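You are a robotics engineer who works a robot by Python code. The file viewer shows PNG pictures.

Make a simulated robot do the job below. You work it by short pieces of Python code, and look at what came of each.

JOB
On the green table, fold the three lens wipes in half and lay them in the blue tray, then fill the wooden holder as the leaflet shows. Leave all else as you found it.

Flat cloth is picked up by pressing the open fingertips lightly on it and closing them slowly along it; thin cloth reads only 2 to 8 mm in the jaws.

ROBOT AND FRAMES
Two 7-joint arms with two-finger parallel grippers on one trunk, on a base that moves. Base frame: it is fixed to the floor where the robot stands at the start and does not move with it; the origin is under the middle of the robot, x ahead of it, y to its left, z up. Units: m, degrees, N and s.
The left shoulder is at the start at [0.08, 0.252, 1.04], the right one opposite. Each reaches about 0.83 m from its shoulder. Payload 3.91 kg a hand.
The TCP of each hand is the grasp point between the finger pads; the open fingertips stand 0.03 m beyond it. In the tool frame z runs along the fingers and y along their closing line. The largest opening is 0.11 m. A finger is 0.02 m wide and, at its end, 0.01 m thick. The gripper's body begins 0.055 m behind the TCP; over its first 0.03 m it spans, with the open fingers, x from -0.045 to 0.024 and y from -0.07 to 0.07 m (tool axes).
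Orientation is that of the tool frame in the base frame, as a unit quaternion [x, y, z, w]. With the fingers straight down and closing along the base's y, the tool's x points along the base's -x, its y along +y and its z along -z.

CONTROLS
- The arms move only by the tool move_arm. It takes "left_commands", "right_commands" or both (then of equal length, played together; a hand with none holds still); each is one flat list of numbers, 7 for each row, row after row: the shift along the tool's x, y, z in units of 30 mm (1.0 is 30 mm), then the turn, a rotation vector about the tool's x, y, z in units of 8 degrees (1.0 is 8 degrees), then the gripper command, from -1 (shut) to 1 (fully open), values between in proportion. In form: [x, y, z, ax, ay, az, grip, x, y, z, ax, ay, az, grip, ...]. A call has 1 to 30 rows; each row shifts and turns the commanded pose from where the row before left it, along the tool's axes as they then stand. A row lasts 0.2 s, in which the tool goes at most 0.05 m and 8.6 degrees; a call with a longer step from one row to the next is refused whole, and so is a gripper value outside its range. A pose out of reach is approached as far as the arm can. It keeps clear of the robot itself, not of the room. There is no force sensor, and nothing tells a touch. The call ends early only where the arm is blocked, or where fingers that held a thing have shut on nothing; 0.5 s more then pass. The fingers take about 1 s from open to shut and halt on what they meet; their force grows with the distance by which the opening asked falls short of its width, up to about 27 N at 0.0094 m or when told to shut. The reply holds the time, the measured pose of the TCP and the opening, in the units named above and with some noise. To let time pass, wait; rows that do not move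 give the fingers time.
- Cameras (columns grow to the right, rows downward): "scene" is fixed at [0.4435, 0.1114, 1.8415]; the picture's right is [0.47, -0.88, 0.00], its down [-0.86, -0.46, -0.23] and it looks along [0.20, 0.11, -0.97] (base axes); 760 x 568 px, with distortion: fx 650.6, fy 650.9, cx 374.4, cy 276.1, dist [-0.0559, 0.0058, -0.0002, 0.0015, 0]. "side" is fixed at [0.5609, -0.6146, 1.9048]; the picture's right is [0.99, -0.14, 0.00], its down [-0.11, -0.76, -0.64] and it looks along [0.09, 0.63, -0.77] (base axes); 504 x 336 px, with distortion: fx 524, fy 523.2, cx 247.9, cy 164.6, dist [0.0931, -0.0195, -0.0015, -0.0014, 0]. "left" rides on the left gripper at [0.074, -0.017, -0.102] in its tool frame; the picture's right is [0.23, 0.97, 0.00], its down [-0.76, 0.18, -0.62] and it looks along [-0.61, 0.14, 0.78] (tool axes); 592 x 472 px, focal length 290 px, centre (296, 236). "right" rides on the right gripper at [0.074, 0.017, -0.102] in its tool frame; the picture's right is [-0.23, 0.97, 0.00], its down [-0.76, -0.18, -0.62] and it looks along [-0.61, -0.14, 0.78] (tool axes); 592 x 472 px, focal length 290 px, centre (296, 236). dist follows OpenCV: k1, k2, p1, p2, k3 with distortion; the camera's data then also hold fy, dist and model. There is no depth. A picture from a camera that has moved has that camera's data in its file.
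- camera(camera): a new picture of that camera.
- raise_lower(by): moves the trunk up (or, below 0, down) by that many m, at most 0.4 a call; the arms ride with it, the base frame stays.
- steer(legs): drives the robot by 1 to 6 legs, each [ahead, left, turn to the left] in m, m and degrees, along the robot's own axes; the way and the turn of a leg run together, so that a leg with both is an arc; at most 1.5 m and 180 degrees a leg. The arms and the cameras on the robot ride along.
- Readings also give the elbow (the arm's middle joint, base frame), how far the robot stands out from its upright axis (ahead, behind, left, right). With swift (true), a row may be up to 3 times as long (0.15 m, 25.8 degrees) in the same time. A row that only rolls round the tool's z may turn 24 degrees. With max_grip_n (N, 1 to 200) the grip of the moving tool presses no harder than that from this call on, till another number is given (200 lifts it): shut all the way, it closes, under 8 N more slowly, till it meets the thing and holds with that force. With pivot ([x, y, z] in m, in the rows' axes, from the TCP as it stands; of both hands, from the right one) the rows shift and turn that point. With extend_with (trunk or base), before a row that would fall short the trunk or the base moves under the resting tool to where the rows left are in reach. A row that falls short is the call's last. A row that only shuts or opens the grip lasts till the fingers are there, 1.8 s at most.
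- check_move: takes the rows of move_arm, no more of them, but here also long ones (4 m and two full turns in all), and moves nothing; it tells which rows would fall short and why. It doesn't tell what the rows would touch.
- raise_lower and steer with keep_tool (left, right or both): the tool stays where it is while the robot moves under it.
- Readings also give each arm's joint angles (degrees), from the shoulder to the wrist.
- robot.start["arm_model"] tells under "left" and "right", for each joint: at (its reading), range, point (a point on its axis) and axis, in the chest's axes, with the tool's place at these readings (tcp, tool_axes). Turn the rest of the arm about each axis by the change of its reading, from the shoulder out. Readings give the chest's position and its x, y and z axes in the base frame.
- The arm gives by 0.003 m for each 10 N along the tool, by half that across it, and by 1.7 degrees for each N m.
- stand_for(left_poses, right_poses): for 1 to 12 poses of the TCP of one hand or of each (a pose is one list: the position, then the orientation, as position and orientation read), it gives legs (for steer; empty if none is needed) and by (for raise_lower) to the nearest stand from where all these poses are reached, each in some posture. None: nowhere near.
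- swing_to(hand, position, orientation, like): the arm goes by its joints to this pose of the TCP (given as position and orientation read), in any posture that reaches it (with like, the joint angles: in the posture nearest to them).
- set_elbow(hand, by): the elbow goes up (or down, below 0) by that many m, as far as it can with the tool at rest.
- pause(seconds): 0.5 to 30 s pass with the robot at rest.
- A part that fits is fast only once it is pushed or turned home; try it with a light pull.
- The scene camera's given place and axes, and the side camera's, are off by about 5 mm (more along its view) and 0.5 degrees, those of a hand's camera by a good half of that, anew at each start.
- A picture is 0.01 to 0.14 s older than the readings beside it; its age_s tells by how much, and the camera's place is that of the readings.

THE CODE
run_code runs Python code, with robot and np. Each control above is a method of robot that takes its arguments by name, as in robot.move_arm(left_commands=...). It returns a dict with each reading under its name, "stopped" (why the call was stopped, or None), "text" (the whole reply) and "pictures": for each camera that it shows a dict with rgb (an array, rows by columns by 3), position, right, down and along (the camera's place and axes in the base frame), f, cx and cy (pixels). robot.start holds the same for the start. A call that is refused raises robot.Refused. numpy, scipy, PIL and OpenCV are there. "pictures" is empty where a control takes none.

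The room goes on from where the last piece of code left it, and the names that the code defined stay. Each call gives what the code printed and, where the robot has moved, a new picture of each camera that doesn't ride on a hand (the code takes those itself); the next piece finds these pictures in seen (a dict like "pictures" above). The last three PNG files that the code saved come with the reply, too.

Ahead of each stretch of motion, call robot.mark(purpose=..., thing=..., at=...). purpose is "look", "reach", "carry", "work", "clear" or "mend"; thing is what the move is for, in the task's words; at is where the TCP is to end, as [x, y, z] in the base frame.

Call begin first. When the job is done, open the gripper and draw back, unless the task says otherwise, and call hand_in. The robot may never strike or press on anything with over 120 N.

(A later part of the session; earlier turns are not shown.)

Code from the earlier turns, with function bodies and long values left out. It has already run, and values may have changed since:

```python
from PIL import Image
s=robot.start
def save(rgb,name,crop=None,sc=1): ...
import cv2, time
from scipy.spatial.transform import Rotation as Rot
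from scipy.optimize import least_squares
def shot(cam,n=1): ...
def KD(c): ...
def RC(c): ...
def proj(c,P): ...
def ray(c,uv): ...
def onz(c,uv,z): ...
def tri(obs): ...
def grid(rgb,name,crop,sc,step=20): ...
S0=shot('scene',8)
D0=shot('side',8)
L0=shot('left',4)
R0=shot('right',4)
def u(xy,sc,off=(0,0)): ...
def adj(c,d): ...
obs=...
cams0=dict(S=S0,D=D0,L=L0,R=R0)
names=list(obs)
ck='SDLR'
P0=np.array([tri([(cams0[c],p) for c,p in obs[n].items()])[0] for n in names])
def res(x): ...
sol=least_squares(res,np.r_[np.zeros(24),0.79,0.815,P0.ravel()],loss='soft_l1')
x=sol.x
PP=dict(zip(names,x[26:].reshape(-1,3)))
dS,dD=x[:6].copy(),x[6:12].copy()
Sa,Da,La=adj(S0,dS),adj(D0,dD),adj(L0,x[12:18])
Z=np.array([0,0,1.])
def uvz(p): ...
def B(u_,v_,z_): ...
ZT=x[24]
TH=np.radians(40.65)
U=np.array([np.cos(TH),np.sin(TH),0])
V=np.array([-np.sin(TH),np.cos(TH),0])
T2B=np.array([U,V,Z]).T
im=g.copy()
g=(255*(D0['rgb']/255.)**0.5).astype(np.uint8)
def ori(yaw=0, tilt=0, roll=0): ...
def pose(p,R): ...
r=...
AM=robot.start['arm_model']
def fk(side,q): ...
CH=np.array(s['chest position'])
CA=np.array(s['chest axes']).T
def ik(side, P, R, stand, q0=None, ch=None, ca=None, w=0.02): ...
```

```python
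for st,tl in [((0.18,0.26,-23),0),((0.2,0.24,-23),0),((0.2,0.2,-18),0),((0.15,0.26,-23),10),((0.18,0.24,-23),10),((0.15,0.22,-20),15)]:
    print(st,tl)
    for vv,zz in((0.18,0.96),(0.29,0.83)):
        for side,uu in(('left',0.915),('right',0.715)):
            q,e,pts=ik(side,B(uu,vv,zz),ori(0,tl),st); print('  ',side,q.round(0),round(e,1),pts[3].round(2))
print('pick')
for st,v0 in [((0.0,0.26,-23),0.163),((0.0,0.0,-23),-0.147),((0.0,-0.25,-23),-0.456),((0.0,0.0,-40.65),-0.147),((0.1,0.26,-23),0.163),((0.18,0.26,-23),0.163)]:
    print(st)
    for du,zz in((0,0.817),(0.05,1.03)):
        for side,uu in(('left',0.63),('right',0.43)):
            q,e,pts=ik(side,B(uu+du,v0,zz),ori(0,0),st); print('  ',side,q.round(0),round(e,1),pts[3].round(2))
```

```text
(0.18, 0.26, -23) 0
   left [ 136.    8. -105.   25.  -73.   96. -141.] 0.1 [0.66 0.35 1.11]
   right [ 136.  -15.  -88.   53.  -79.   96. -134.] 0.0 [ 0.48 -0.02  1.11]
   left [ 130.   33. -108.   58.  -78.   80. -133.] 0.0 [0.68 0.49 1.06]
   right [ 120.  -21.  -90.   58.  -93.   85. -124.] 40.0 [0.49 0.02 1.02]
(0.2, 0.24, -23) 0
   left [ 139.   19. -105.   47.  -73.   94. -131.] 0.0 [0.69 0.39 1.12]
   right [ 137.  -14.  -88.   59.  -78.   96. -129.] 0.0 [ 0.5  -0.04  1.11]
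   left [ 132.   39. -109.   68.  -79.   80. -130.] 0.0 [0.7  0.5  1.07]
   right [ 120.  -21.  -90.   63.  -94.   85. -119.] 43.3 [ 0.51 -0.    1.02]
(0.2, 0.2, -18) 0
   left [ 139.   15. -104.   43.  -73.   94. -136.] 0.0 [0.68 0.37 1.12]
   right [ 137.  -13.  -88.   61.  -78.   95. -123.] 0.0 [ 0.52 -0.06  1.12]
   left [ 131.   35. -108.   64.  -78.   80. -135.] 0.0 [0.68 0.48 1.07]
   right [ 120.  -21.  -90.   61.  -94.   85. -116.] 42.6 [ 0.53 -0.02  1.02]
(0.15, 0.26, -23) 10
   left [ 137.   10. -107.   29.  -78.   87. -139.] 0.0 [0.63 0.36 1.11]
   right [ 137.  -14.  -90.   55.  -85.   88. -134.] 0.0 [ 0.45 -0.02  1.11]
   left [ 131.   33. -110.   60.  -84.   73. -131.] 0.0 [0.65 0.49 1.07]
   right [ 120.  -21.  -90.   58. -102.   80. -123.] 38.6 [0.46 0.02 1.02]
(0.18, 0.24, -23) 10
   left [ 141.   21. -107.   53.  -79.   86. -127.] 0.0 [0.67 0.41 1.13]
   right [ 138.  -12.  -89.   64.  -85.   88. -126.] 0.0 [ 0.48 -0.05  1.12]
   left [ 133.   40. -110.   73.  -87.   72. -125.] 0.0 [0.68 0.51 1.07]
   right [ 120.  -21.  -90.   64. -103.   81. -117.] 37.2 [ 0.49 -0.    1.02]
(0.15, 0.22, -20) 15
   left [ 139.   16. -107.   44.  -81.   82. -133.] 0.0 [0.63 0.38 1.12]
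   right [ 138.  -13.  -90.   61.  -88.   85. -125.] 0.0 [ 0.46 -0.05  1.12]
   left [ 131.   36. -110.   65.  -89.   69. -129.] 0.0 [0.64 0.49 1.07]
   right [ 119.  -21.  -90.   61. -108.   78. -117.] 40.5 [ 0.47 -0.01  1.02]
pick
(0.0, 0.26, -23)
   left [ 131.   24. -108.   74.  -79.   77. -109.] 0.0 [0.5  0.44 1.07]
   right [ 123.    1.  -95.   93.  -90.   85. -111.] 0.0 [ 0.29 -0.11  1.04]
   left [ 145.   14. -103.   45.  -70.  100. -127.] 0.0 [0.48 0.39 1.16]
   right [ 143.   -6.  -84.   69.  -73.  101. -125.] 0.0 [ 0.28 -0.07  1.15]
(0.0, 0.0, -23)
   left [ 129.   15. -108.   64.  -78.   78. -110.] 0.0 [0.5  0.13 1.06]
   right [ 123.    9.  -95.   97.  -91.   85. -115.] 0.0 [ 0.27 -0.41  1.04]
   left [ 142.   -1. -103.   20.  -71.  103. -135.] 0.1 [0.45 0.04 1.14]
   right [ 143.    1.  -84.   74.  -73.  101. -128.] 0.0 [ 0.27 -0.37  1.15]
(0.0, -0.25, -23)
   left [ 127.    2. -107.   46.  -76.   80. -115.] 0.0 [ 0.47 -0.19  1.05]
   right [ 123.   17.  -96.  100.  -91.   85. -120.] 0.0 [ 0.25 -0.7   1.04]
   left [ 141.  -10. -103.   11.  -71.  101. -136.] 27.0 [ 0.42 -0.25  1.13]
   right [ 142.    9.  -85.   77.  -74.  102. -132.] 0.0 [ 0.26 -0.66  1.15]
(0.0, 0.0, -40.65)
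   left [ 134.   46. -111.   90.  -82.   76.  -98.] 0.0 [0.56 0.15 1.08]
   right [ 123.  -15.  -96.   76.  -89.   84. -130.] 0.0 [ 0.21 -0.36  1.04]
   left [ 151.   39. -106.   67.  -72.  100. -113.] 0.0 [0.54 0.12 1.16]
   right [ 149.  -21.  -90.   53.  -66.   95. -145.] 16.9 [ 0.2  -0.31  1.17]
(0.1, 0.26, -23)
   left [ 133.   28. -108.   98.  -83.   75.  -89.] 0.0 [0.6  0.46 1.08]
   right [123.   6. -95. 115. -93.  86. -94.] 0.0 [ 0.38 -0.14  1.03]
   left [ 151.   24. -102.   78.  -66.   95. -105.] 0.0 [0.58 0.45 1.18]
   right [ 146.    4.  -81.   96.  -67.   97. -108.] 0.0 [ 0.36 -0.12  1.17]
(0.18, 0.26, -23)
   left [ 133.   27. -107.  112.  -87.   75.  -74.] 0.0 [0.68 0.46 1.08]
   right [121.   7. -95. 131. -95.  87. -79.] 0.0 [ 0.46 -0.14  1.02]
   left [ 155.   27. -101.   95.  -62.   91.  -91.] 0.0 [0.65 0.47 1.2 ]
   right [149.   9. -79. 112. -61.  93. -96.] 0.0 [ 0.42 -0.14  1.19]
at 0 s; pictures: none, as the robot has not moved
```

```python
from scipy.ndimage import gaussian_filter1d, map_coordinates
def top(c,z,ur=(0.35,1.02),vr=(-0.65,0.38),px=0.001,gr=0.05):
    us=np.arange(ur[1],ur[0],-px); vs=np.arange(vr[1],vr[0],-px)
    UU,VV=np.meshgrid(us,vs,indexing='ij')
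    P=np.stack([UU,VV,np.full_like(UU,z)],-1).reshape(-1,3)@T2B.T
    Q=(P-np.array(c['position']))@RC(c).T; K,D=KD(c)
    xx,yy=Q[:,0]/Q[:,2],Q[:,1]/Q[:,2]; r2=xx*xx+yy*yy; k=1+D[0]*r2+D[1]*r2*r2
    X=xx*k+2*D[2]*xx*yy+D[3]*(r2+2*xx*xx); Y=yy*k+D[2]*(r2+2*yy*yy)+2*D[3]*xx*yy
    X=X*K[0,0]+K[0,2]; Y=Y*K[1,1]+K[1,2]; X[Q[:,2]<=0]=-10
    im=cv2.remap(c['rgb'],X.reshape(UU.shape).astype('f4'),Y.reshape(UU.shape).astype('f4'),cv2.INTER_CUBIC)
    if gr:
        for a in np.arange(np.ceil(ur[0]/gr)*gr,ur[1],gr):
            y=int(round((ur[1]-a)/px)); cv2.putText(im,'%.2f'%a,(2,y+4),0,0.4,(255,255,0),1)
            for b in np.arange(np.ceil(vr[0]/gr)*gr,vr[1],gr):
                x_=int(round((vr[1]-b)/px)); cv2.drawMarker(im,(x_,y),(255,255,0),cv2.MARKER_CROSS,5,1)
        for b in np.arange(np.ceil(vr[0]/gr)*gr,vr[1],gr):
            cv2.putText(im,'%.2f'%b,(int((vr[1]-b)/px)-16,12),0,0.4,(255,255,0),1)
    return im
ST={}; CMD={}; GR={'left':1.0,'right':1.0}; SIDES=('left','right')
def upd(r,sync=()):
    ST.update({k:v for k,v in r.items() if k!='pictures'})
    for h in sync: CMD[h]=meas(h)
    return r
def meas(h): return np.array(ST[h+'_position'],float),Rot.from_quat(ST[h+'_orientation'])
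upd(s,SIDES)
def gw(w): return float(np.clip(w/0.055-1,-1,1))
def W(p=None,R=None,g=None,v=0.2,t=0): return dict(p=p,R=R,g=g,v=v,t=t)
def plan(paths,sig=0.14,wmax=38):
    n=len(next(iter(paths.values()))); kn={}
    for h,ws in paths.items():
        p,R=CMD[h]; g=GR[h]; L=[(p,R,g)]
        for w in ws:
            p=np.array(w['p'],float) if w['p'] is not None else p; R=w['R'] if w['R'] is not None else R; g=w['g'] if w['g'] is not None else g
            L.append((p,R,g))
        kn[h]=L
    dur=[]
    for i in range(n):
        d=0.02
        for h in paths:
            a,b=kn[h][i],kn[h][i+1]; w=paths[h][i]
            d=max(d,np.linalg.norm(b[0]-a[0])/w['v'],np.degrees((a[1].inv()*b[1]).magnitude())/wmax,w['t'])
        dur.append(d)
    pad=1.6*sig; T=sum(dur); N=int(np.ceil((T+2*pad)/0.2)); tk=pad+np.r_[0,np.cumsum(dur)]*(N*0.2-2*pad)/T
    tt=np.arange(N*20+1)*0.01; out={}
    for h,L in kn.items():
        Qs=[L[0][1].as_quat()]
        for k in L[1:]:
            q=k[1].as_quat(); Qs.append(q if q@Qs[-1]>0 else -q)
        from scipy.spatial.transform import Slerp
        q=Slerp(tk,Rot.from_quat(Qs))(np.clip(tt,tk[0],tk[-1])).as_quat()
        for i in range(1,len(q)):
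            if q[i]@q[i-1]<0: q[i]*=-1
        X=np.c_[np.array([np.interp(tt,tk,[k[0][j] for k in L]) for j in range(3)]).T,q]
        if sig>0: X=gaussian_filter1d(X,sig*100,axis=0,mode='nearest')
        G=np.interp(tt,tk,[k[2] for k in L])
        seq=[(X[i,:3],Rot.from_quat(X[i,3:]),G[i]) for i in range(20,N*20+1,20)]; seq[-1]=L[-1]
        out[h]=seq
    return out
def rows(h,seq,start=None):
    p,R=start or CMD[h]; o=[]
    for P,Q,g in seq:
        o+=list(R.inv().apply(P-p)/0.03)+list(np.degrees((R.inv()*Q).as_rotvec())/8)+[float(np.clip(g,-1,1))]; p,R=P,Q
    return [float(a) for a in o]
def chk(paths,**k):
    pl=plan(paths,**k); N=len(next(iter(pl.values())))
    if N>30: 
        idx=np.unique(np.linspace(0,N-1,30).round().astype(int)); pl={h:[q[i] for i in idx] for h,q in pl.items()}
    r=robot.check_move(**{h+'_commands':rows(h,q) for h,q in pl.items()}); print('rows',N,r['text']); return r
def rep():
    for h in SIDES:
        p,R=meas(h); print(h,uvz(p),'err mm',(uvz(p-CMD[h][0])*1000).round(1),'rot',np.degrees(uvz((R*CMD[h][1].inv()).as_rotvec())).round(1),'w',ST[h+'_width'],ST[h+'_joint angles'],'elb',uvz(ST[h+'_elbow']).round(2))
    print('t',ST['time'],'stand',stand(),'chest',ST['chest position'])
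def stand():
    x_,y_,a=ST['robot x, y, heading']; q=uvz([x_,y_,0]); return np.array([q[0],q[1],a-np.degrees(TH)])
def go(paths,sig=0.14,wmax=38,quiet=False,**kw):
    pl=plan(paths,sig,wmax); N=len(next(iter(pl.values())))
    for i in range(0,N,30):
        part={h:q[i:i+30] for h,q in pl.items()}
        r=robot.move_arm(**{h+'_commands':rows(h,q) for h,q in part.items()},**kw); upd(r)
        for h,q in part.items(): CMD[h]=q[-1][:2]; GR[h]=q[-1][2]
        if r['stopped']:
            print('STOPPED',r['text']); rep()
            for h in part: CMD[h]=meas(h)
            raise RuntimeError('stopped')
    if not quiet: rep()
    return r
def mark(purpose,thing,at): robot.mark(purpose=purpose,thing=thing,at=[float(a) for a in at])
Image.fromarray(top(Sa,ZT)).save('a.png'); Image.fromarray(top(Da,ZT)).save('b.png'); Image.fromarray(top(La,ZT)).save('c.png')
Rg=ori(-2.4)
pa={'left':[W(B(0.61,-0.165,0.98),ori(-15),gw(0.08)),W(B(0.628,-0.152,0.875),Rg,gw(0.055))],
    'right':[W(B(0.385,-0.21,0.945),ori(-10),gw(0.07)),W(B(0.428,-0.143,0.875),Rg,gw(0.055))]}
chk(pa)
chk({h:pa[h]+[W(pa[h][-1]['p']-Z*0.06),W(pa[h][-1]['p']+Z*0.16)] for h in pa})
```

```text
rows 14 right hand would fall short: row 13 (row 13: the arm would meet the robot's body; short by 0.007 m and 1.0 degrees; the last pose is in reach with the trunk moved by 0.05 m; with extend_with the robot looks for a place from which the rows are in reach)
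rows 21 right hand would fall short: row 16, 17, 18, 19, 20, 21 (row 16: the arm would meet the robot's body; short by 0.024 m and 0.0 degrees; the last pose is in reach with the trunk moved by 0.15 m; with extend_with the robot looks for a place from which the rows are in reach)
at 0 s; pictures: scene, side, a.png, b.png, c.png
```

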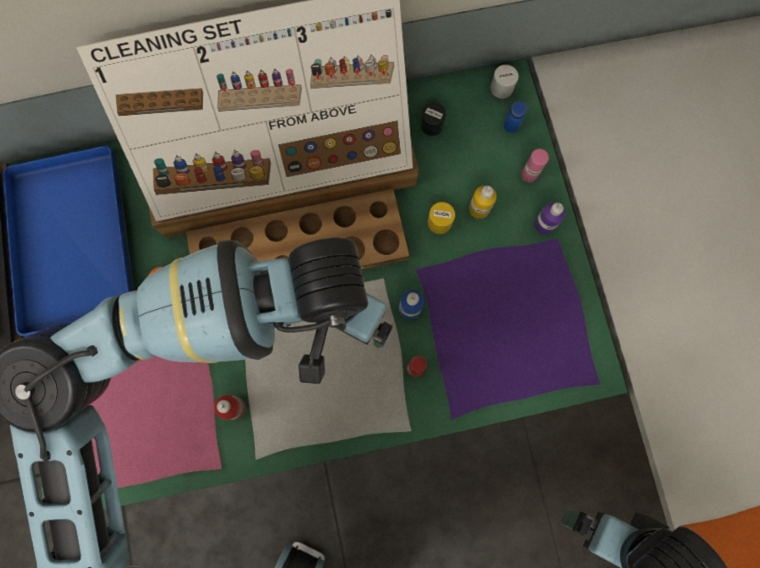

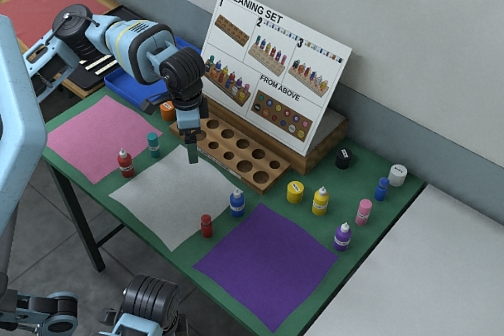

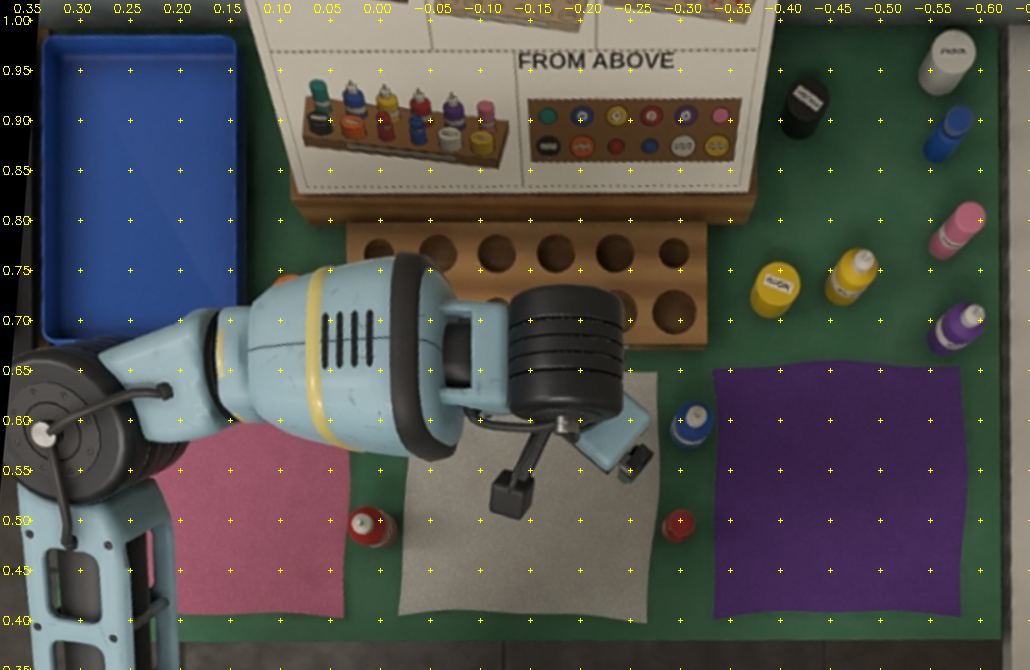

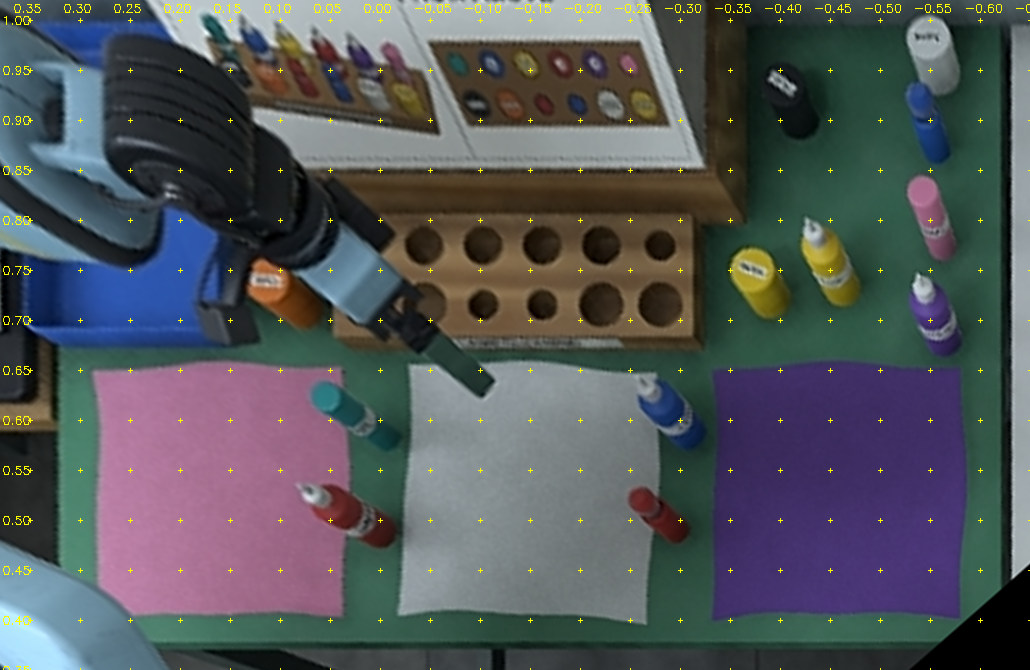

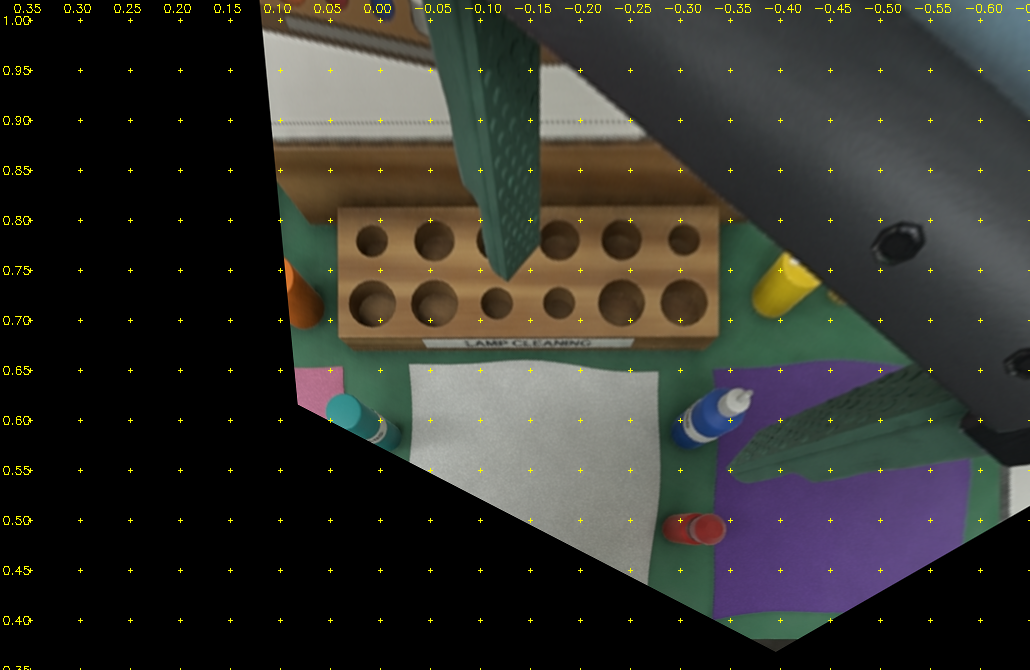

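```python
def virt(st,P,R):
    c=stand(); d=Rot.from_rotvec(Z*np.radians(c[2]-st[2]))
    return B(c[0],c[1],0)+d.apply(P-B(st[0],st[1],0)), d*R
def vchk(st,seqs,start=None):
    kw={}
    for h,q in seqs.items():
        kw[h+'_commands']=rows(h,[(*virt(st,P,R),GR[h]) for P,R in q])
    t=robot.check_move(**kw)['text']
    return t.replace('; with extend_with the robot looks for a place from which the rows are in reach','').replace('\n',' | ')
def pair(uc,v_,z,tl=0,half=0.1,yaw=0,roll=0): return {'left':(B(uc+half,v_,z),ori(yaw,tl,roll)),'right':(B(uc-half,v_,z),ori(yaw,tl,roll))}
def seqs(*ps): return {h:[p[h] for p in ps] for h in SIDES}
for st in [(0.2,0.3,-23),(0.22,0.34,-23),(0.22,0.3,-15),(0.24,0.3,-10),(0.2,0.36,-30)]:
  for tl in (0,12):
    print(st,tl,vchk(st,seqs(pair(0.75,0.2,1.03,tl),pair(0.815,0.18,0.94,tl),pair(0.815,0.235,0.87,tl),pair(0.815,0.29,0.83,tl))))
```

```text
(0.2, 0.3, -23) 0 right hand would fall short: row 4 (row 4: the arm would meet the robot's body; short by 0.057 m and 0.0 degrees; no clear posture reaches the last pose from here; it does with the base 0.071 m ahead and 0.071 to the left; it does with the tool turned by [14.0, 6.0, 0.0] degrees about the base axes)
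(0.2, 0.3, -23) 12 every row is in reach
(0.22, 0.34, -23) 0 every row is in reach
(0.22, 0.34, -23) 12 every row is in reach
(0.22, 0.3, -15) 0 left hand would fall short: row 2 (row 2: the arm would meet the robot's body; short by 0.032 m and 0.0 degrees; another posture of the arm reaches the last pose)
(0.22, 0.3, -15) 12 every row is in reach
(0.24, 0.3, -10) 0 left hand would fall short: row 2, 3 (row 2: the arm would meet the robot's body; short by 0.066 m and 0.0 degrees; another posture of the arm reaches the last pose)
(0.24, 0.3, -10) 12 every row is in reach
(0.2, 0.36, -30) 0 right hand would fall short: row 3, 4 (row 3: the arm would meet the robot's body; short by 0.007 m and 0.0 degrees; no clear posture reaches the last pose from here; it does with the base 0.071 m ahead and 0.071 to the left; it does with the tool turned by [14.0, -4.0, 0.0] degrees about the base axes)
(0.2, 0.36, -30) 12 every row is in reach
at 0 s; pictures: scene, side
```

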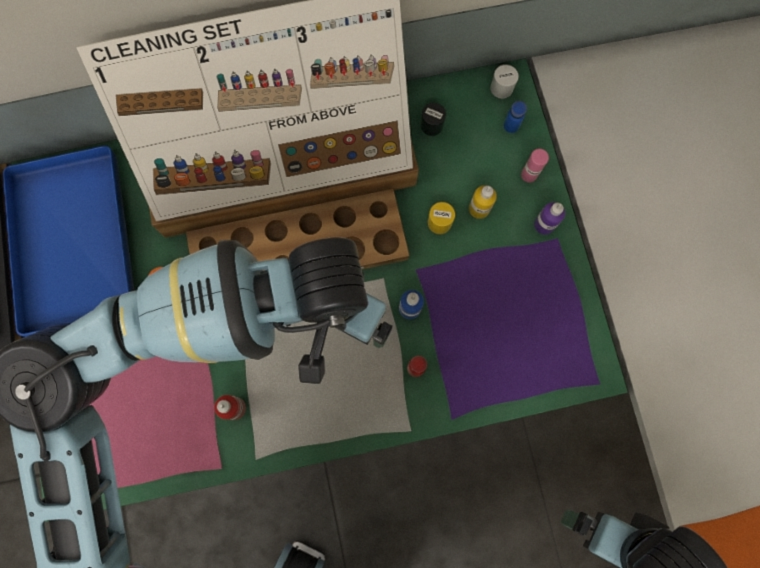

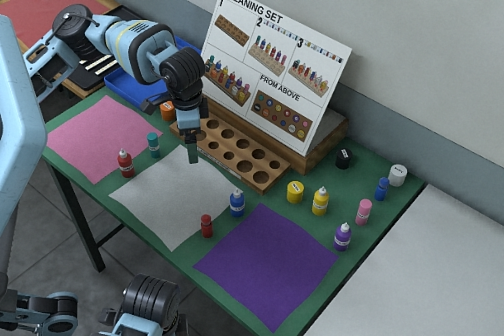

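```python
t0=time.time()
def code(t):
    if 'every row' in t: return ' . '
    c=''
    for h in SIDES:
        c+=(h[0].upper() if h+' hand would' in t else ' ')
    return c+('b' if 'body' in t else 'r')
dvs=np.arange(0.06,-0.27,-0.04)
for dl in (-23,-32):
  for z in (0.82,1.03):
    print('delta',dl,'z',z,' dv:',dvs.round(2))
    for du in (0.62,0.58,0.52,0.46,0.40):
        print(du,[code(vchk((0,0,dl),seqs(pair(du,dv,z)))) for dv in dvs])
    print(time.time()-t0)
```

```text
delta -23 z 0.82  dv: [ 0.06  0.02 -0.02 -0.06 -0.1  -0.14 -0.18 -0.22 -0.26]
0.62 [' Rb', ' Rb', ' Rb', ' . ', ' . ', 'L r', 'L r', 'L r', 'L r']
0.58 [' Rb', ' Rb', ' . ', ' . ', ' . ', ' . ', ' . ', 'L r', 'L r']
0.52 [' Rb', ' . ', ' . ', ' . ', ' . ', ' . ', ' . ', ' . ', 'L b']
0.46 [' Rb', ' . ', ' . ', ' . ', ' . ', ' . ', ' . ', ' . ', ' . ']
0.4 [' Rb', ' . ', ' . ', ' . ', ' . ', ' . ', ' . ', ' . ', ' . ']
3.931058883666992
delta -23 z 1.03  dv: [ 0.06  0.02 -0.02 -0.06 -0.1  -0.14 -0.18 -0.22 -0.26]
0.62 [' Rb', ' Rb', ' Rb', ' Rb', 'LRb', 'L r', 'L r', 'L r', 'L r']
0.58 [' Rb', ' Rb', ' Rb', ' . ', ' . ', ' . ', 'L r', 'L r', 'L r']
0.52 [' Rb', ' Rb', ' . ', ' . ', ' . ', ' . ', ' . ', ' . ', 'L b']
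0.46 [' Rb', ' Rb', ' . ', ' . ', ' . ', ' . ', ' . ', ' . ', ' . ']
0.4 [' Rb', ' Rb', ' . ', ' . ', ' . ', ' . ', ' . ', ' . ', ' . ']
8.690353393554688
delta -32 z 0.82  dv: [ 0.06  0.02 -0.02 -0.06 -0.1  -0.14 -0.18 -0.22 -0.26]
0.62 [' Rb', ' Rb', ' Rb', ' Rb', ' Rb', ' Rb', ' . ', 'L r', 'L r']
0.58 [' Rb', ' Rb', ' Rb', ' Rb', ' . ', ' . ', ' . ', ' . ', 'L r']
0.52 [' Rb', ' Rb', ' Rb', ' . ', ' . ', ' . ', ' . ', ' . ', ' . ']
0.46 [' Rb', ' Rb', ' . ', ' . ', ' . ', ' . ', ' . ', ' . ', ' . ']
0.4 [' Rb', ' Rb', ' . ', ' . ', ' . ', ' . ', ' . ', ' . ', ' . ']
13.508983612060547
delta -32 z 1.03  dv: [ 0.06  0.02 -0.02 -0.06 -0.1  -0.14 -0.18 -0.22 -0.26]
0.62 [' Rb', ' Rb', ' Rb', ' Rb', ' Rb', ' Rb', 'LRb', 'LRb', 'L r']
0.58 [' Rb', ' Rb', ' Rb', ' Rb', ' Rb', ' Rb', ' . ', ' . ', 'L r']
0.52 [' Rb', ' Rb', ' Rb', ' Rb', ' . ', ' . ', ' . ', ' . ', ' . ']
0.46 [' Rb', ' Rb', ' Rb', ' . ', ' . ', ' . ', ' . ', ' . ', ' . ']
0.4 [' Rb', ' Rb', ' Rb', ' . ', ' . ', ' . ', ' . ', ' . ', ' . ']
18.92911648750305
at 0 s; pictures: scene, side
```

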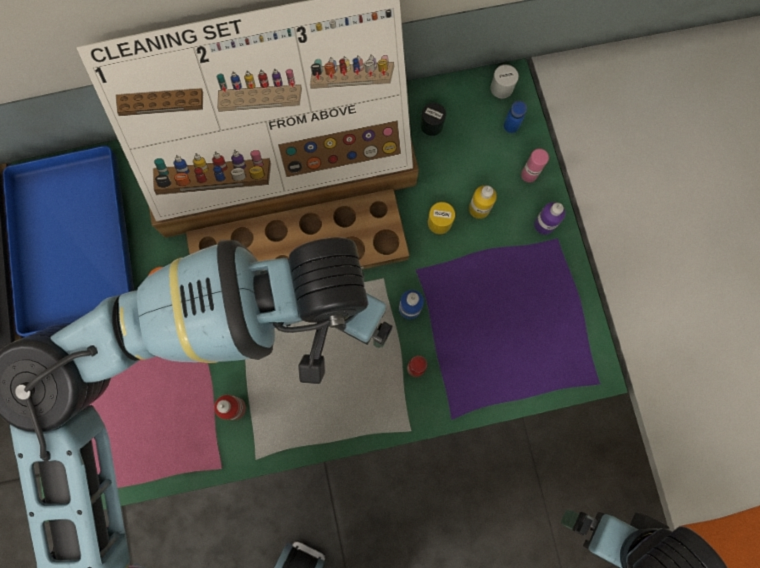

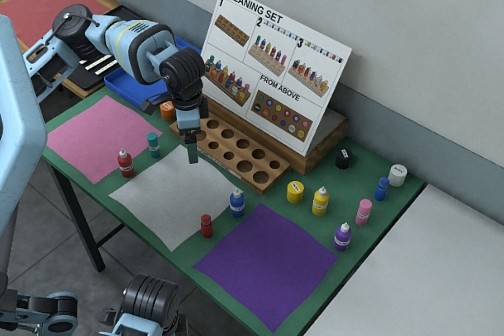

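```python
def leg(a,b):
    d=B(b[0],b[1],0)-B(a[0],a[1],0); h=TH+np.radians(a[2]); th=np.radians(b[2]-a[2])
    l=np.array([[np.cos(h),np.sin(h)],[-np.sin(h),np.cos(h)]])@d[:2]
    if abs(th)>1e-3:
        M=np.array([[np.sin(th),-(1-np.cos(th))],[1-np.cos(th),np.sin(th)]])/th; l=np.linalg.solve(M,l)
    return [float(l[0]),float(l[1]),float(b[2]-a[2])]
def resync(n=4,hands=SIDES):
    rs=[robot.camera(camera='side') for _ in range(n)]
    upd(rs[-1])
    for h in hands:
        CMD[h]=(np.mean([r[h+'_position'] for r in rs],0),Rot.from_quat([r[h+'_orientation'] for r in rs]).mean())
    return rs
def walk(*sts,**kw):
    a=stand(); legs=[]
    for b in sts: legs.append(leg(a,b)); a=b
    r=upd(robot.steer(legs=legs,**kw)); print('legs',np.round(legs,3),r['stopped']); resync(); rep(); return r
print([ (q['left_position'],q['left_orientation'],q['robot x, y, heading']) for q in resync()])
print('pink from tray stand:',vchk((0.22,0.33,-23),seqs(pair(0.53,0.163,0.95),pair(0.53,0.163,0.82),pair(0.53,0.163,0.92),pair(0.62,0.19,1.0))))
print('grey:',vchk((0.04,-0.05,-23),seqs(pair(0.53,-0.147,0.9),pair(0.53,-0.147,0.82),pair(0.53,-0.147,0.92),pair(0.56,-0.147,1.04))))
mark('reach','grey lens wipe',B(0.628,-0.152,0.817))
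r=walk((0.04,-0.05,-23))
print(r['text'])
```

```text
Traceback (most recent call last):
  File "code11", line 18, in <module>
    print([ (q['left_position'],q['left_orientation'],q['robot x, y, heading']) for q in resync()])
                                                                                         ~~~~~~^^
  File "code11", line 12, in resync
    CMD[h]=(np.mean([r[h+'_position'] for r in rs],0),Rot.from_quat([r[h+'_orientation'] for r in rs]).mean())
                     ~^^^^^^^^^^^^^^^
KeyError: 'left_position'
at 0 s; pictures: none, as the robot has not moved
```

```python
print(robot.camera(camera='side').keys(), robot.check_move(left_commands=[0,0,0,0,0,0,1]).keys())
upd(s,SIDES)
def resync(hands=SIDES):
    for h in hands: CMD[h]=meas(h)
print('pink from tray stand:',vchk((0.22,0.33,-23),seqs(pair(0.53,0.163,0.95),pair(0.53,0.163,0.82),pair(0.53,0.163,0.92),pair(0.62,0.19,1.0))))
print('grey:',vchk((0.04,-0.05,-23),seqs(pair(0.53,-0.147,0.9),pair(0.53,-0.147,0.82),pair(0.53,-0.147,0.92),pair(0.56,-0.147,1.04))))
mark('reach','grey lens wipe',B(0.628,-0.152,0.817))
r=walk((0.04,-0.05,-23))
print(r['text'])
```

```text
dict_keys(['stopped', 'text', 'taken', 'pictures']) dict_keys(['stopped', 'text', 'every row is in reach', 'pictures'])
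pink from tray stand: right hand would fall short: row 1, 2, 3, 4 (row 1: the arm would meet the robot's body; short by 0.066 m and 6.0 degrees; another posture of the arm reaches the last pose)
grey: every row is in reach
legs [[ 0.062 -0.018 17.75 ]] None
left [ 0.6347 -0.0602  1.0229] err mm [0. 0. 0.] rot [0. 0. 0.] w 0.1098 [150.8, 37.9, -100.5, 88.6, -69.2, 96.9, -130.1] elb [0.52 0.22 1.16]
right [ 0.3823 -0.4445  0.9461] err mm [0. 0. 0.] rot [0. 0. 0.] w 0.1098 [136.5, 51.5, -88.8, 114.5, -78.2, 96.6, -116.2] elb [ 0.13 -0.62  1.09]
t 1.7 stand [  0.0441  -0.0466 -23.05  ] chest [0.1243, 0.0113, 1.0513]
time: 1.7
left_position: [0.5208, 0.3678, 1.0229]
left_orientation: [-0.152, 0.988, 0.001, 0.003]
left_width: 0.1098
left_joint angles: [150.8, 37.9, -100.5, 88.6, -69.2, 96.9, -130.1]
left_elbow: [0.248, 0.5047, 1.164]
right_position: [0.5796, -0.0882, 0.9461]
right_orientation: [-0.154, 0.988, 0.001, 0.004]
right_width: 0.1098
right_joint angles: [136.5, 51.5, -88.8, 114.5, -78.2, 96.6, -116.2]
right_elbow: [0.504, -0.3859, 1.0929]
trunk travel left (down, up): [-0.302, 0.213]
robot x, y, heading: [0.0638, -0.0066, 17.6]
stands out: [0.6, 0.32, 0.51, 0.56]
chest position: [0.1243, 0.0113, 1.0513]
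chest axes: [[0.7939, 0.2539, -0.5525], [-0.3046, 0.9525, -0.0001], [0.5262, 0.1684, 0.8335]]
at 2 s; pictures: scene, side
```

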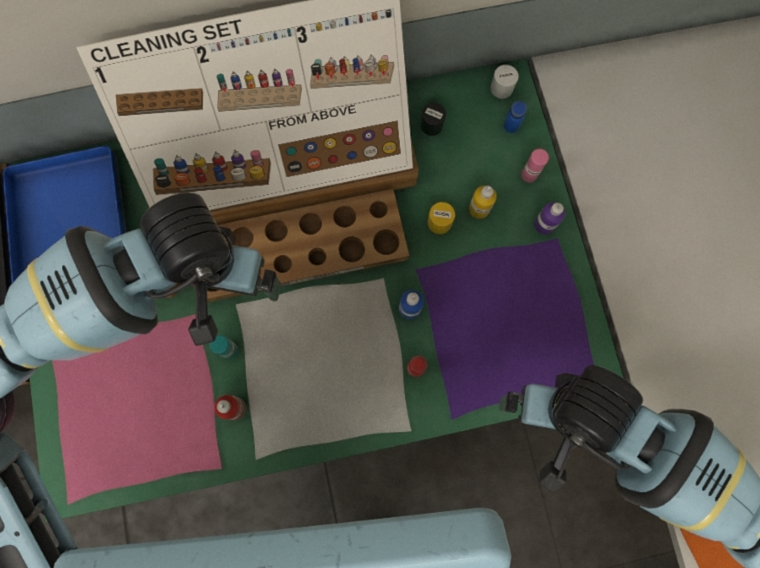

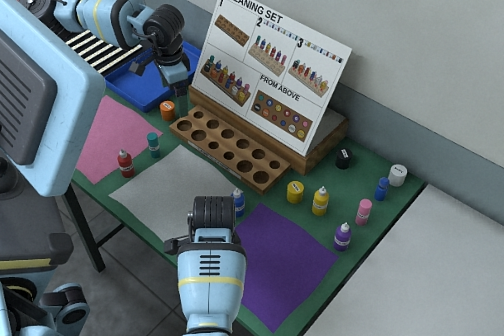

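```python
def stand():
    ax=np.array(ST['chest axes']); a=np.arctan2(-ax[1][0],ax[1][1]); x_,y_,_=ST['robot x, y, heading']
    q=uvz([x_,y_,0]); return np.array([q[0],q[1],np.degrees(a-TH)])
S1=shot('scene',6); D1=shot('side',6); L1=shot('left',3); R1=shot('right',3)
Image.fromarray(top(adj(S1,dS),ZT,ur=(0.37,0.82),vr=(-0.35,0.35),px=0.0005)).save('a.png')
pa={'left':[W(B(0.632,-0.13,0.96),ori(-8),gw(0.075)),W(B(0.631,-0.153,0.872),Rg,gw(0.055))],
    'right':[W(B(0.42,-0.2,0.94),ori(-6),gw(0.07)),W(B(0.431,-0.144,0.872),Rg,gw(0.055))]}
r=chk(pa)
if r['every row is in reach']:
    mark('reach','grey lens wipe',B(0.631,-0.153,0.817))
    r=go(pa); print(r['pictures'].keys())
    L2=shot('left',3); R2=shot('right',3)
    save(L2['rgb'],'b.png',None,2); save(R2['rgb'],'c.png',None,2)
```

```text
rows 11 every row is in reach
at 2 s; pictures: scene, side, a.png
```

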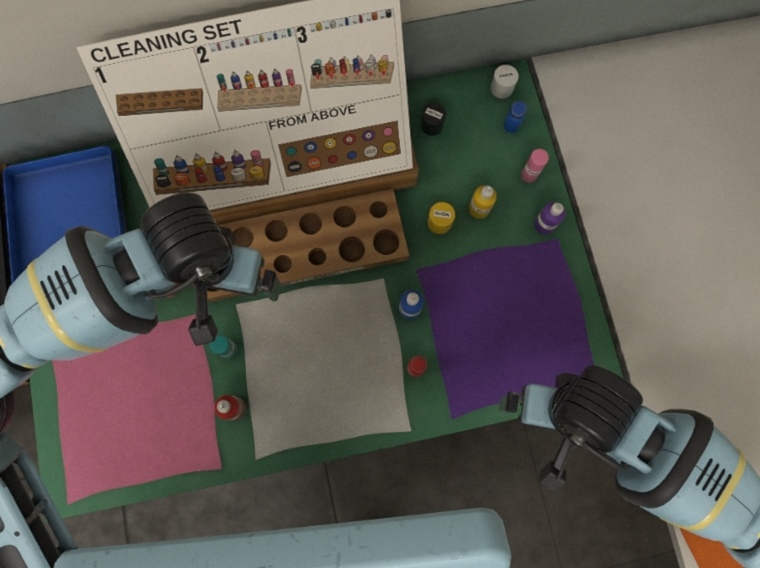

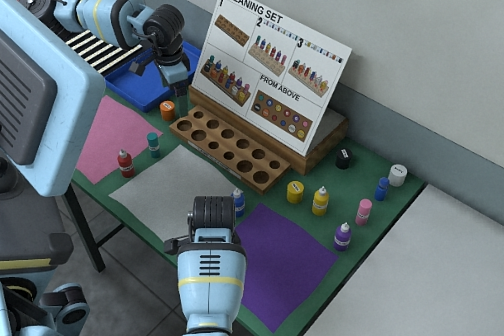

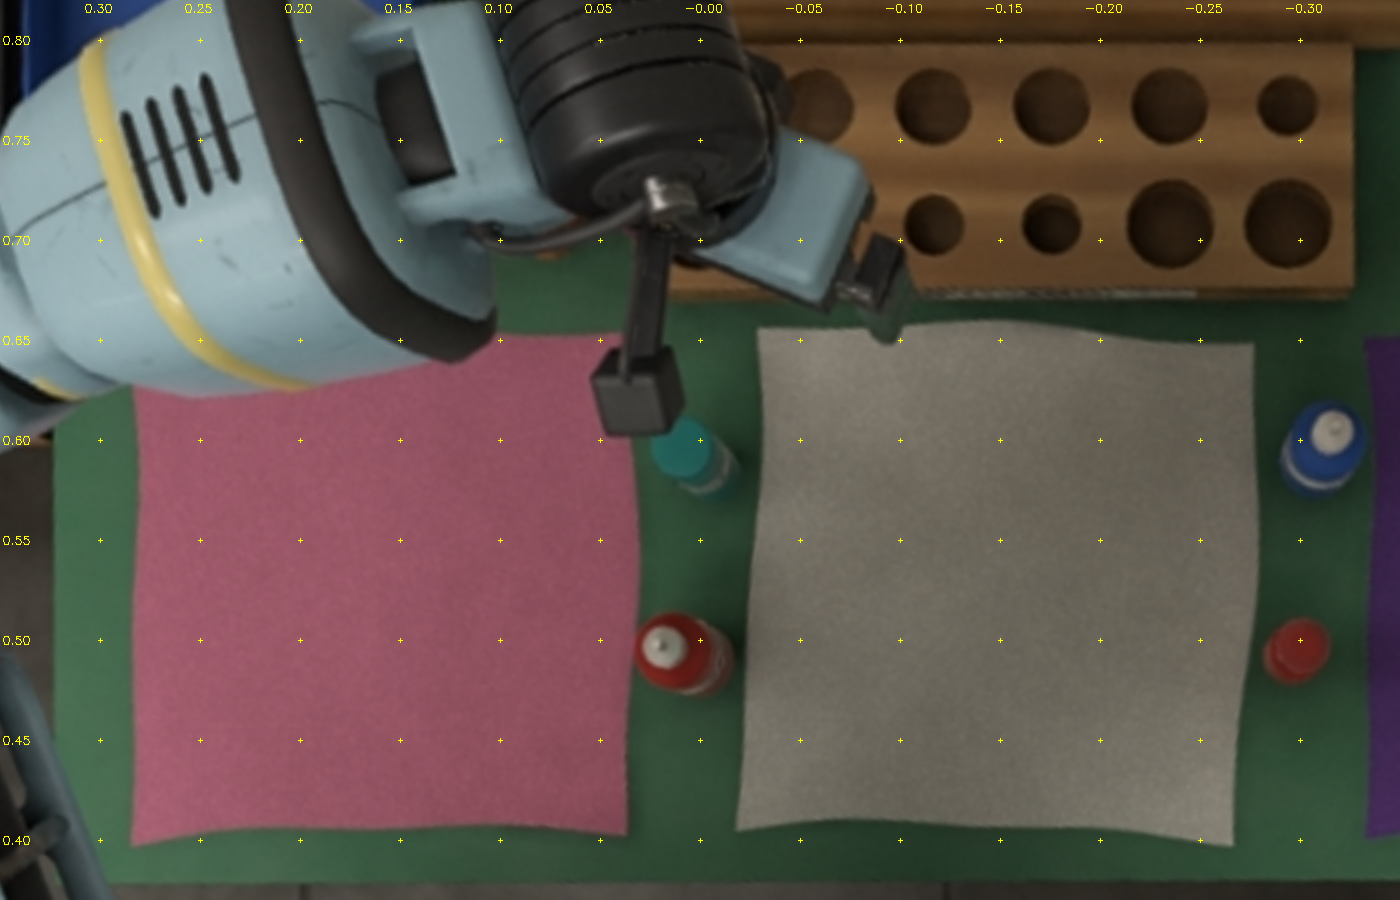

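```python
def ok(paths,**k): return 'every row is in reach' in chk(paths,**k)['text']
mark('reach','grey lens wipe',B(0.631,-0.153,0.817))
r=go(pa); print(r['pictures'].keys())
L2=shot('left',3); R2=shot('right',3); P2={h:meas(h) for h in SIDES}
save(L2['rgb'],'b.png',None,2); save(R2['rgb'],'c.png',None,2)
```

```text
left [ 0.631  -0.1535  0.8715] err mm [-0.  -0.5 -0.5] rot [-0.  -0.1  0.4] w 0.0555 [137.3, 24.9, -107.3, 83.7, -76.3, 80.3, -103.4] elb [0.54 0.14 1.11]
right [ 0.4315 -0.1436  0.8727] err mm [0.5 0.4 0.7] rot [-0.1  0.   0. ] w 0.0555 [130.6, 3.8, -92.9, 103.0, -83.7, 86.2, -101.8] elb [ 0.33 -0.43  1.08]
t 4.4 stand [  0.0442  -0.0468 -22.8981] chest [0.1243, 0.011, 1.0514]
dict_keys([])
at 4 s; pictures: scene, side, b.png, c.png
```

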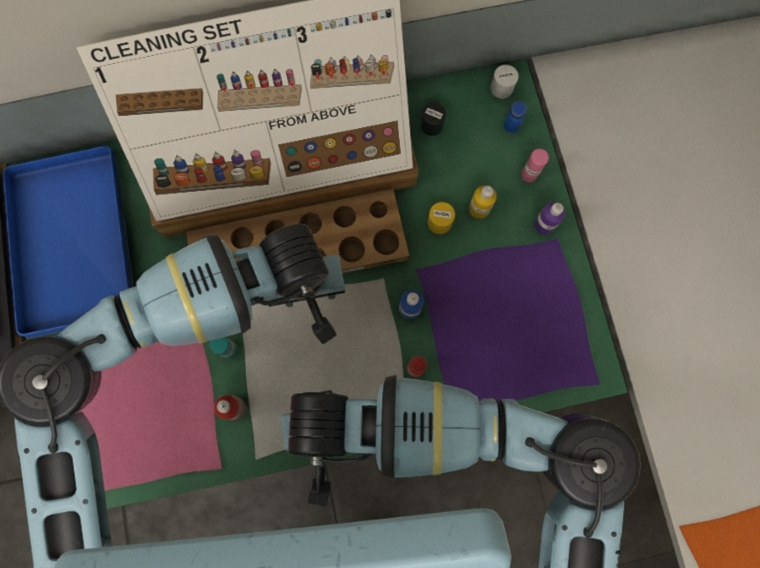

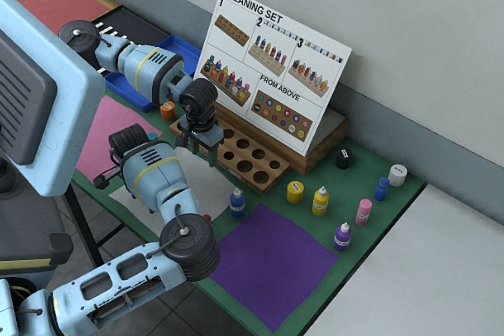

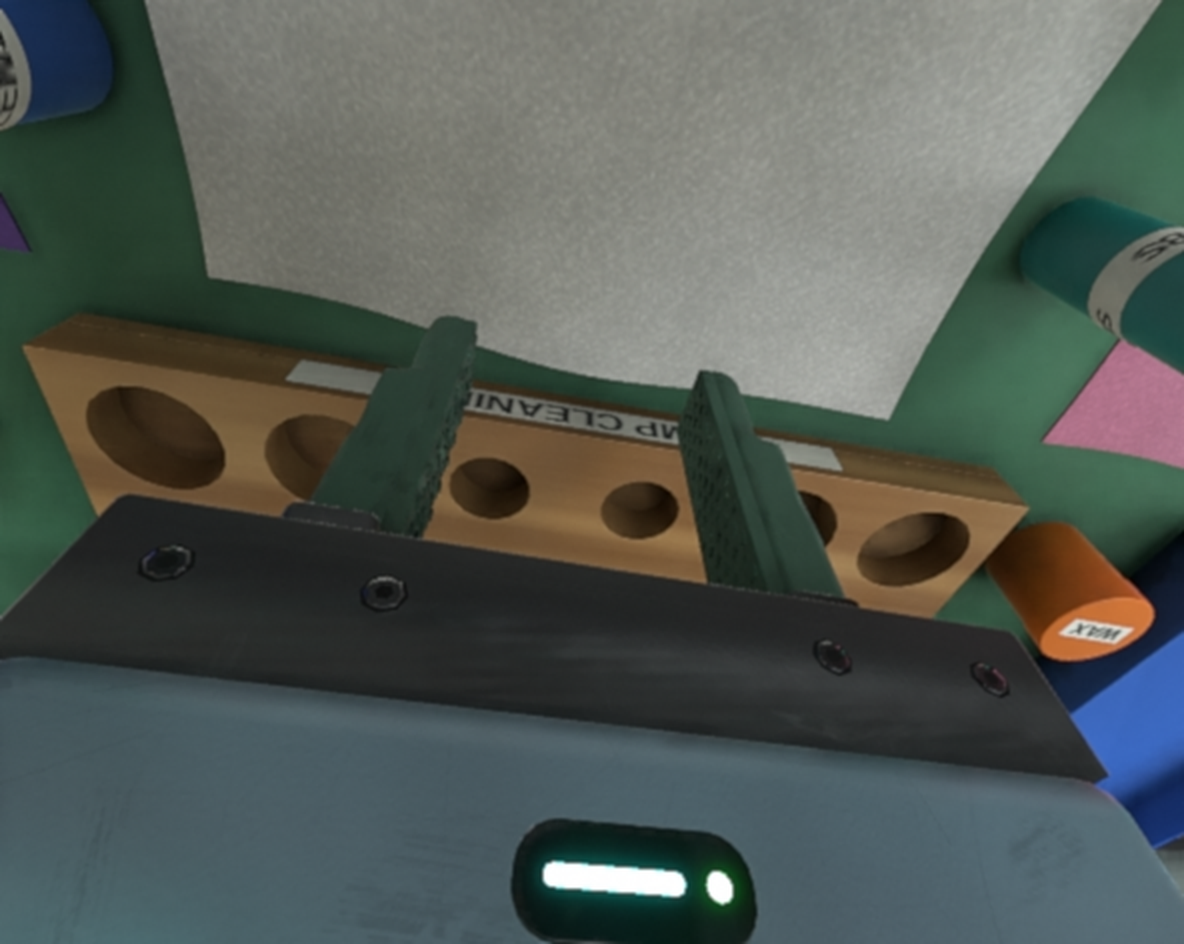

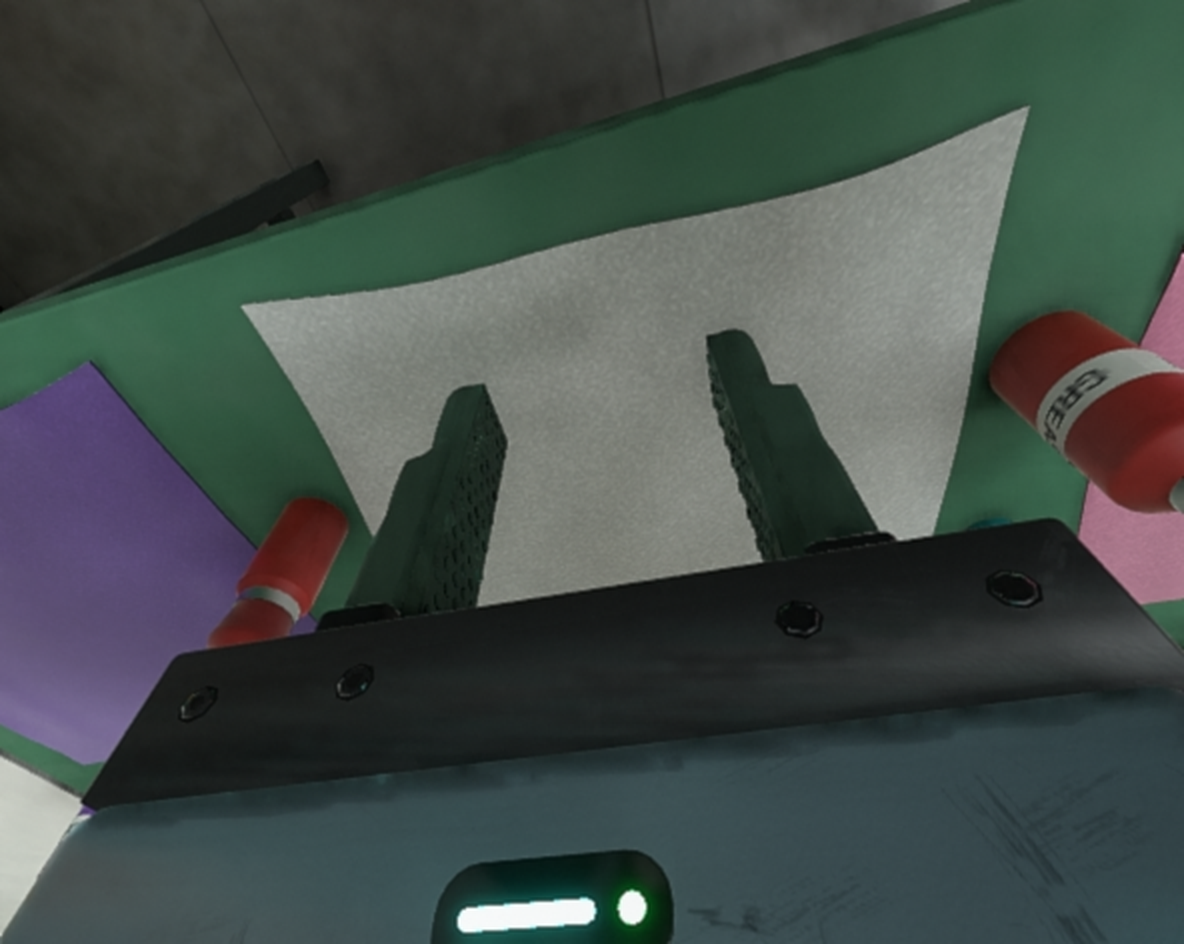

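```python
def camtool(c,P,R):
    return dict(c,position=R.inv().apply(np.array(c['position'])-P),right=R.inv().apply(c['right']),down=R.inv().apply(c['down']),along=R.inv().apply(c['along']))
CT={'left':camtool(L2,*P2['left']),'right':camtool(R2,*P2['right'])}
for h in SIDES: print({k:CT[h][k] for k in('position','right','down','along')})
fo={'left':[((1,-0.0549),(361,298)),((-1,-0.0549),(362,372)),((1,0.0549),(801,392)),((-1,0.0549),(770,448)),((1,-0.02775),(476,322)),((1,0.02775),(700,371)),((-1,0.02775),(680,425))],
    'right':[((1,-0.0549),(386,405)),((-1,-0.0549),(415,460)),((1,0.0549),(820,312)),((-1,0.0549),(821,384)),((1,-0.02775),(484,384)),((-1,-0.02775),(507,441)),((1,0.02775),(707,336))]}
for h in SIDES:
    for (sx,y_),q in fo[h]: print(h,sx,y_,(proj(CT[h],[sx*0.01,y_,0.03])[0]-u(q,2)).round(1))
save(L0['rgb'],'a.png',(140,130,460,260),4.5); save(R2['rgb'],'b.png',(180,150,440,290),5.5)
for nm,c,qs in (('L2',L2,dict(gr_BR=(208,277),gr_BL=(888,419),pur_BL=(32,251),pk_BR=(1042,442))),('R2',R2,dict(gr_FR=(242,306),gr_FL=(1030,106),pur_FL=(90,361)))):
    for n,q in qs.items(): print(nm,n,uvz(onz(c,u(q,2),ZT)),uvz(PP[n]))
save(L1['rgb'],'c.png',None,2)
```

```text
{'position': array([ 0.0737, -0.0185, -0.103 ]), 'right': array([0.2281, 0.9737, 0.0001]), 'down': array([-0.7598,  0.1781, -0.6253]), 'along': array([-0.6088,  0.1425,  0.7804])}
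{'position': array([ 0.0734,  0.0173, -0.1014]), 'right': array([-0.2255,  0.9742,  0.0005]), 'down': array([-0.7598, -0.1756, -0.626 ]), 'along': array([-0.6098, -0.1414,  0.7799])}
left 1 -0.0549 [10.2  0.1]
left -1 -0.0549 [ 9.5 -0.4]
left 1 0.0549 [ 3.7 -1. ]
left -1 0.0549 [3.2 0.8]
left 1 -0.02775 [9.9 0.4]
left 1 0.02775 [ 5.6 -0.9]
left -1 0.02775 [2.9 3.3]
right 1 -0.0549 [-4.1 -7.3]
right -1 -0.0549 [-2.6 -4.7]
right 1 0.0549 [-4.8 -6.6]
right -1 0.0549 [-5.5 -5.7]
right 1 -0.02775 [-3.8 -7.2]
right -1 -0.02775 [-2.7 -4.2]
right 1 0.02775 [-6.3 -6.3]
L2 gr_BR [ 0.6485 -0.2792  0.7871] [ 0.6476 -0.2767  0.7871]
L2 gr_BL [ 0.6562 -0.0337  0.7871] [ 0.6565 -0.0286  0.7871]
L2 pur_BL [ 0.6505 -0.3323  0.7871] [ 0.65   -0.333   0.7872]
L2 pk_BR [0.6543 0.0317 0.7871] [0.6533 0.0378 0.7871]
R2 gr_FR [ 0.4031 -0.2581  0.7871] [ 0.3967 -0.2661  0.7869]
R2 gr_FL [ 0.411  -0.0137  0.7871] [ 0.4056 -0.0179  0.7871]
R2 pur_FL [ 0.4064 -0.3237  0.7871] [ 0.4016 -0.3332  0.7869]
at 4 s; pictures: a.png, b.png, c.png
```

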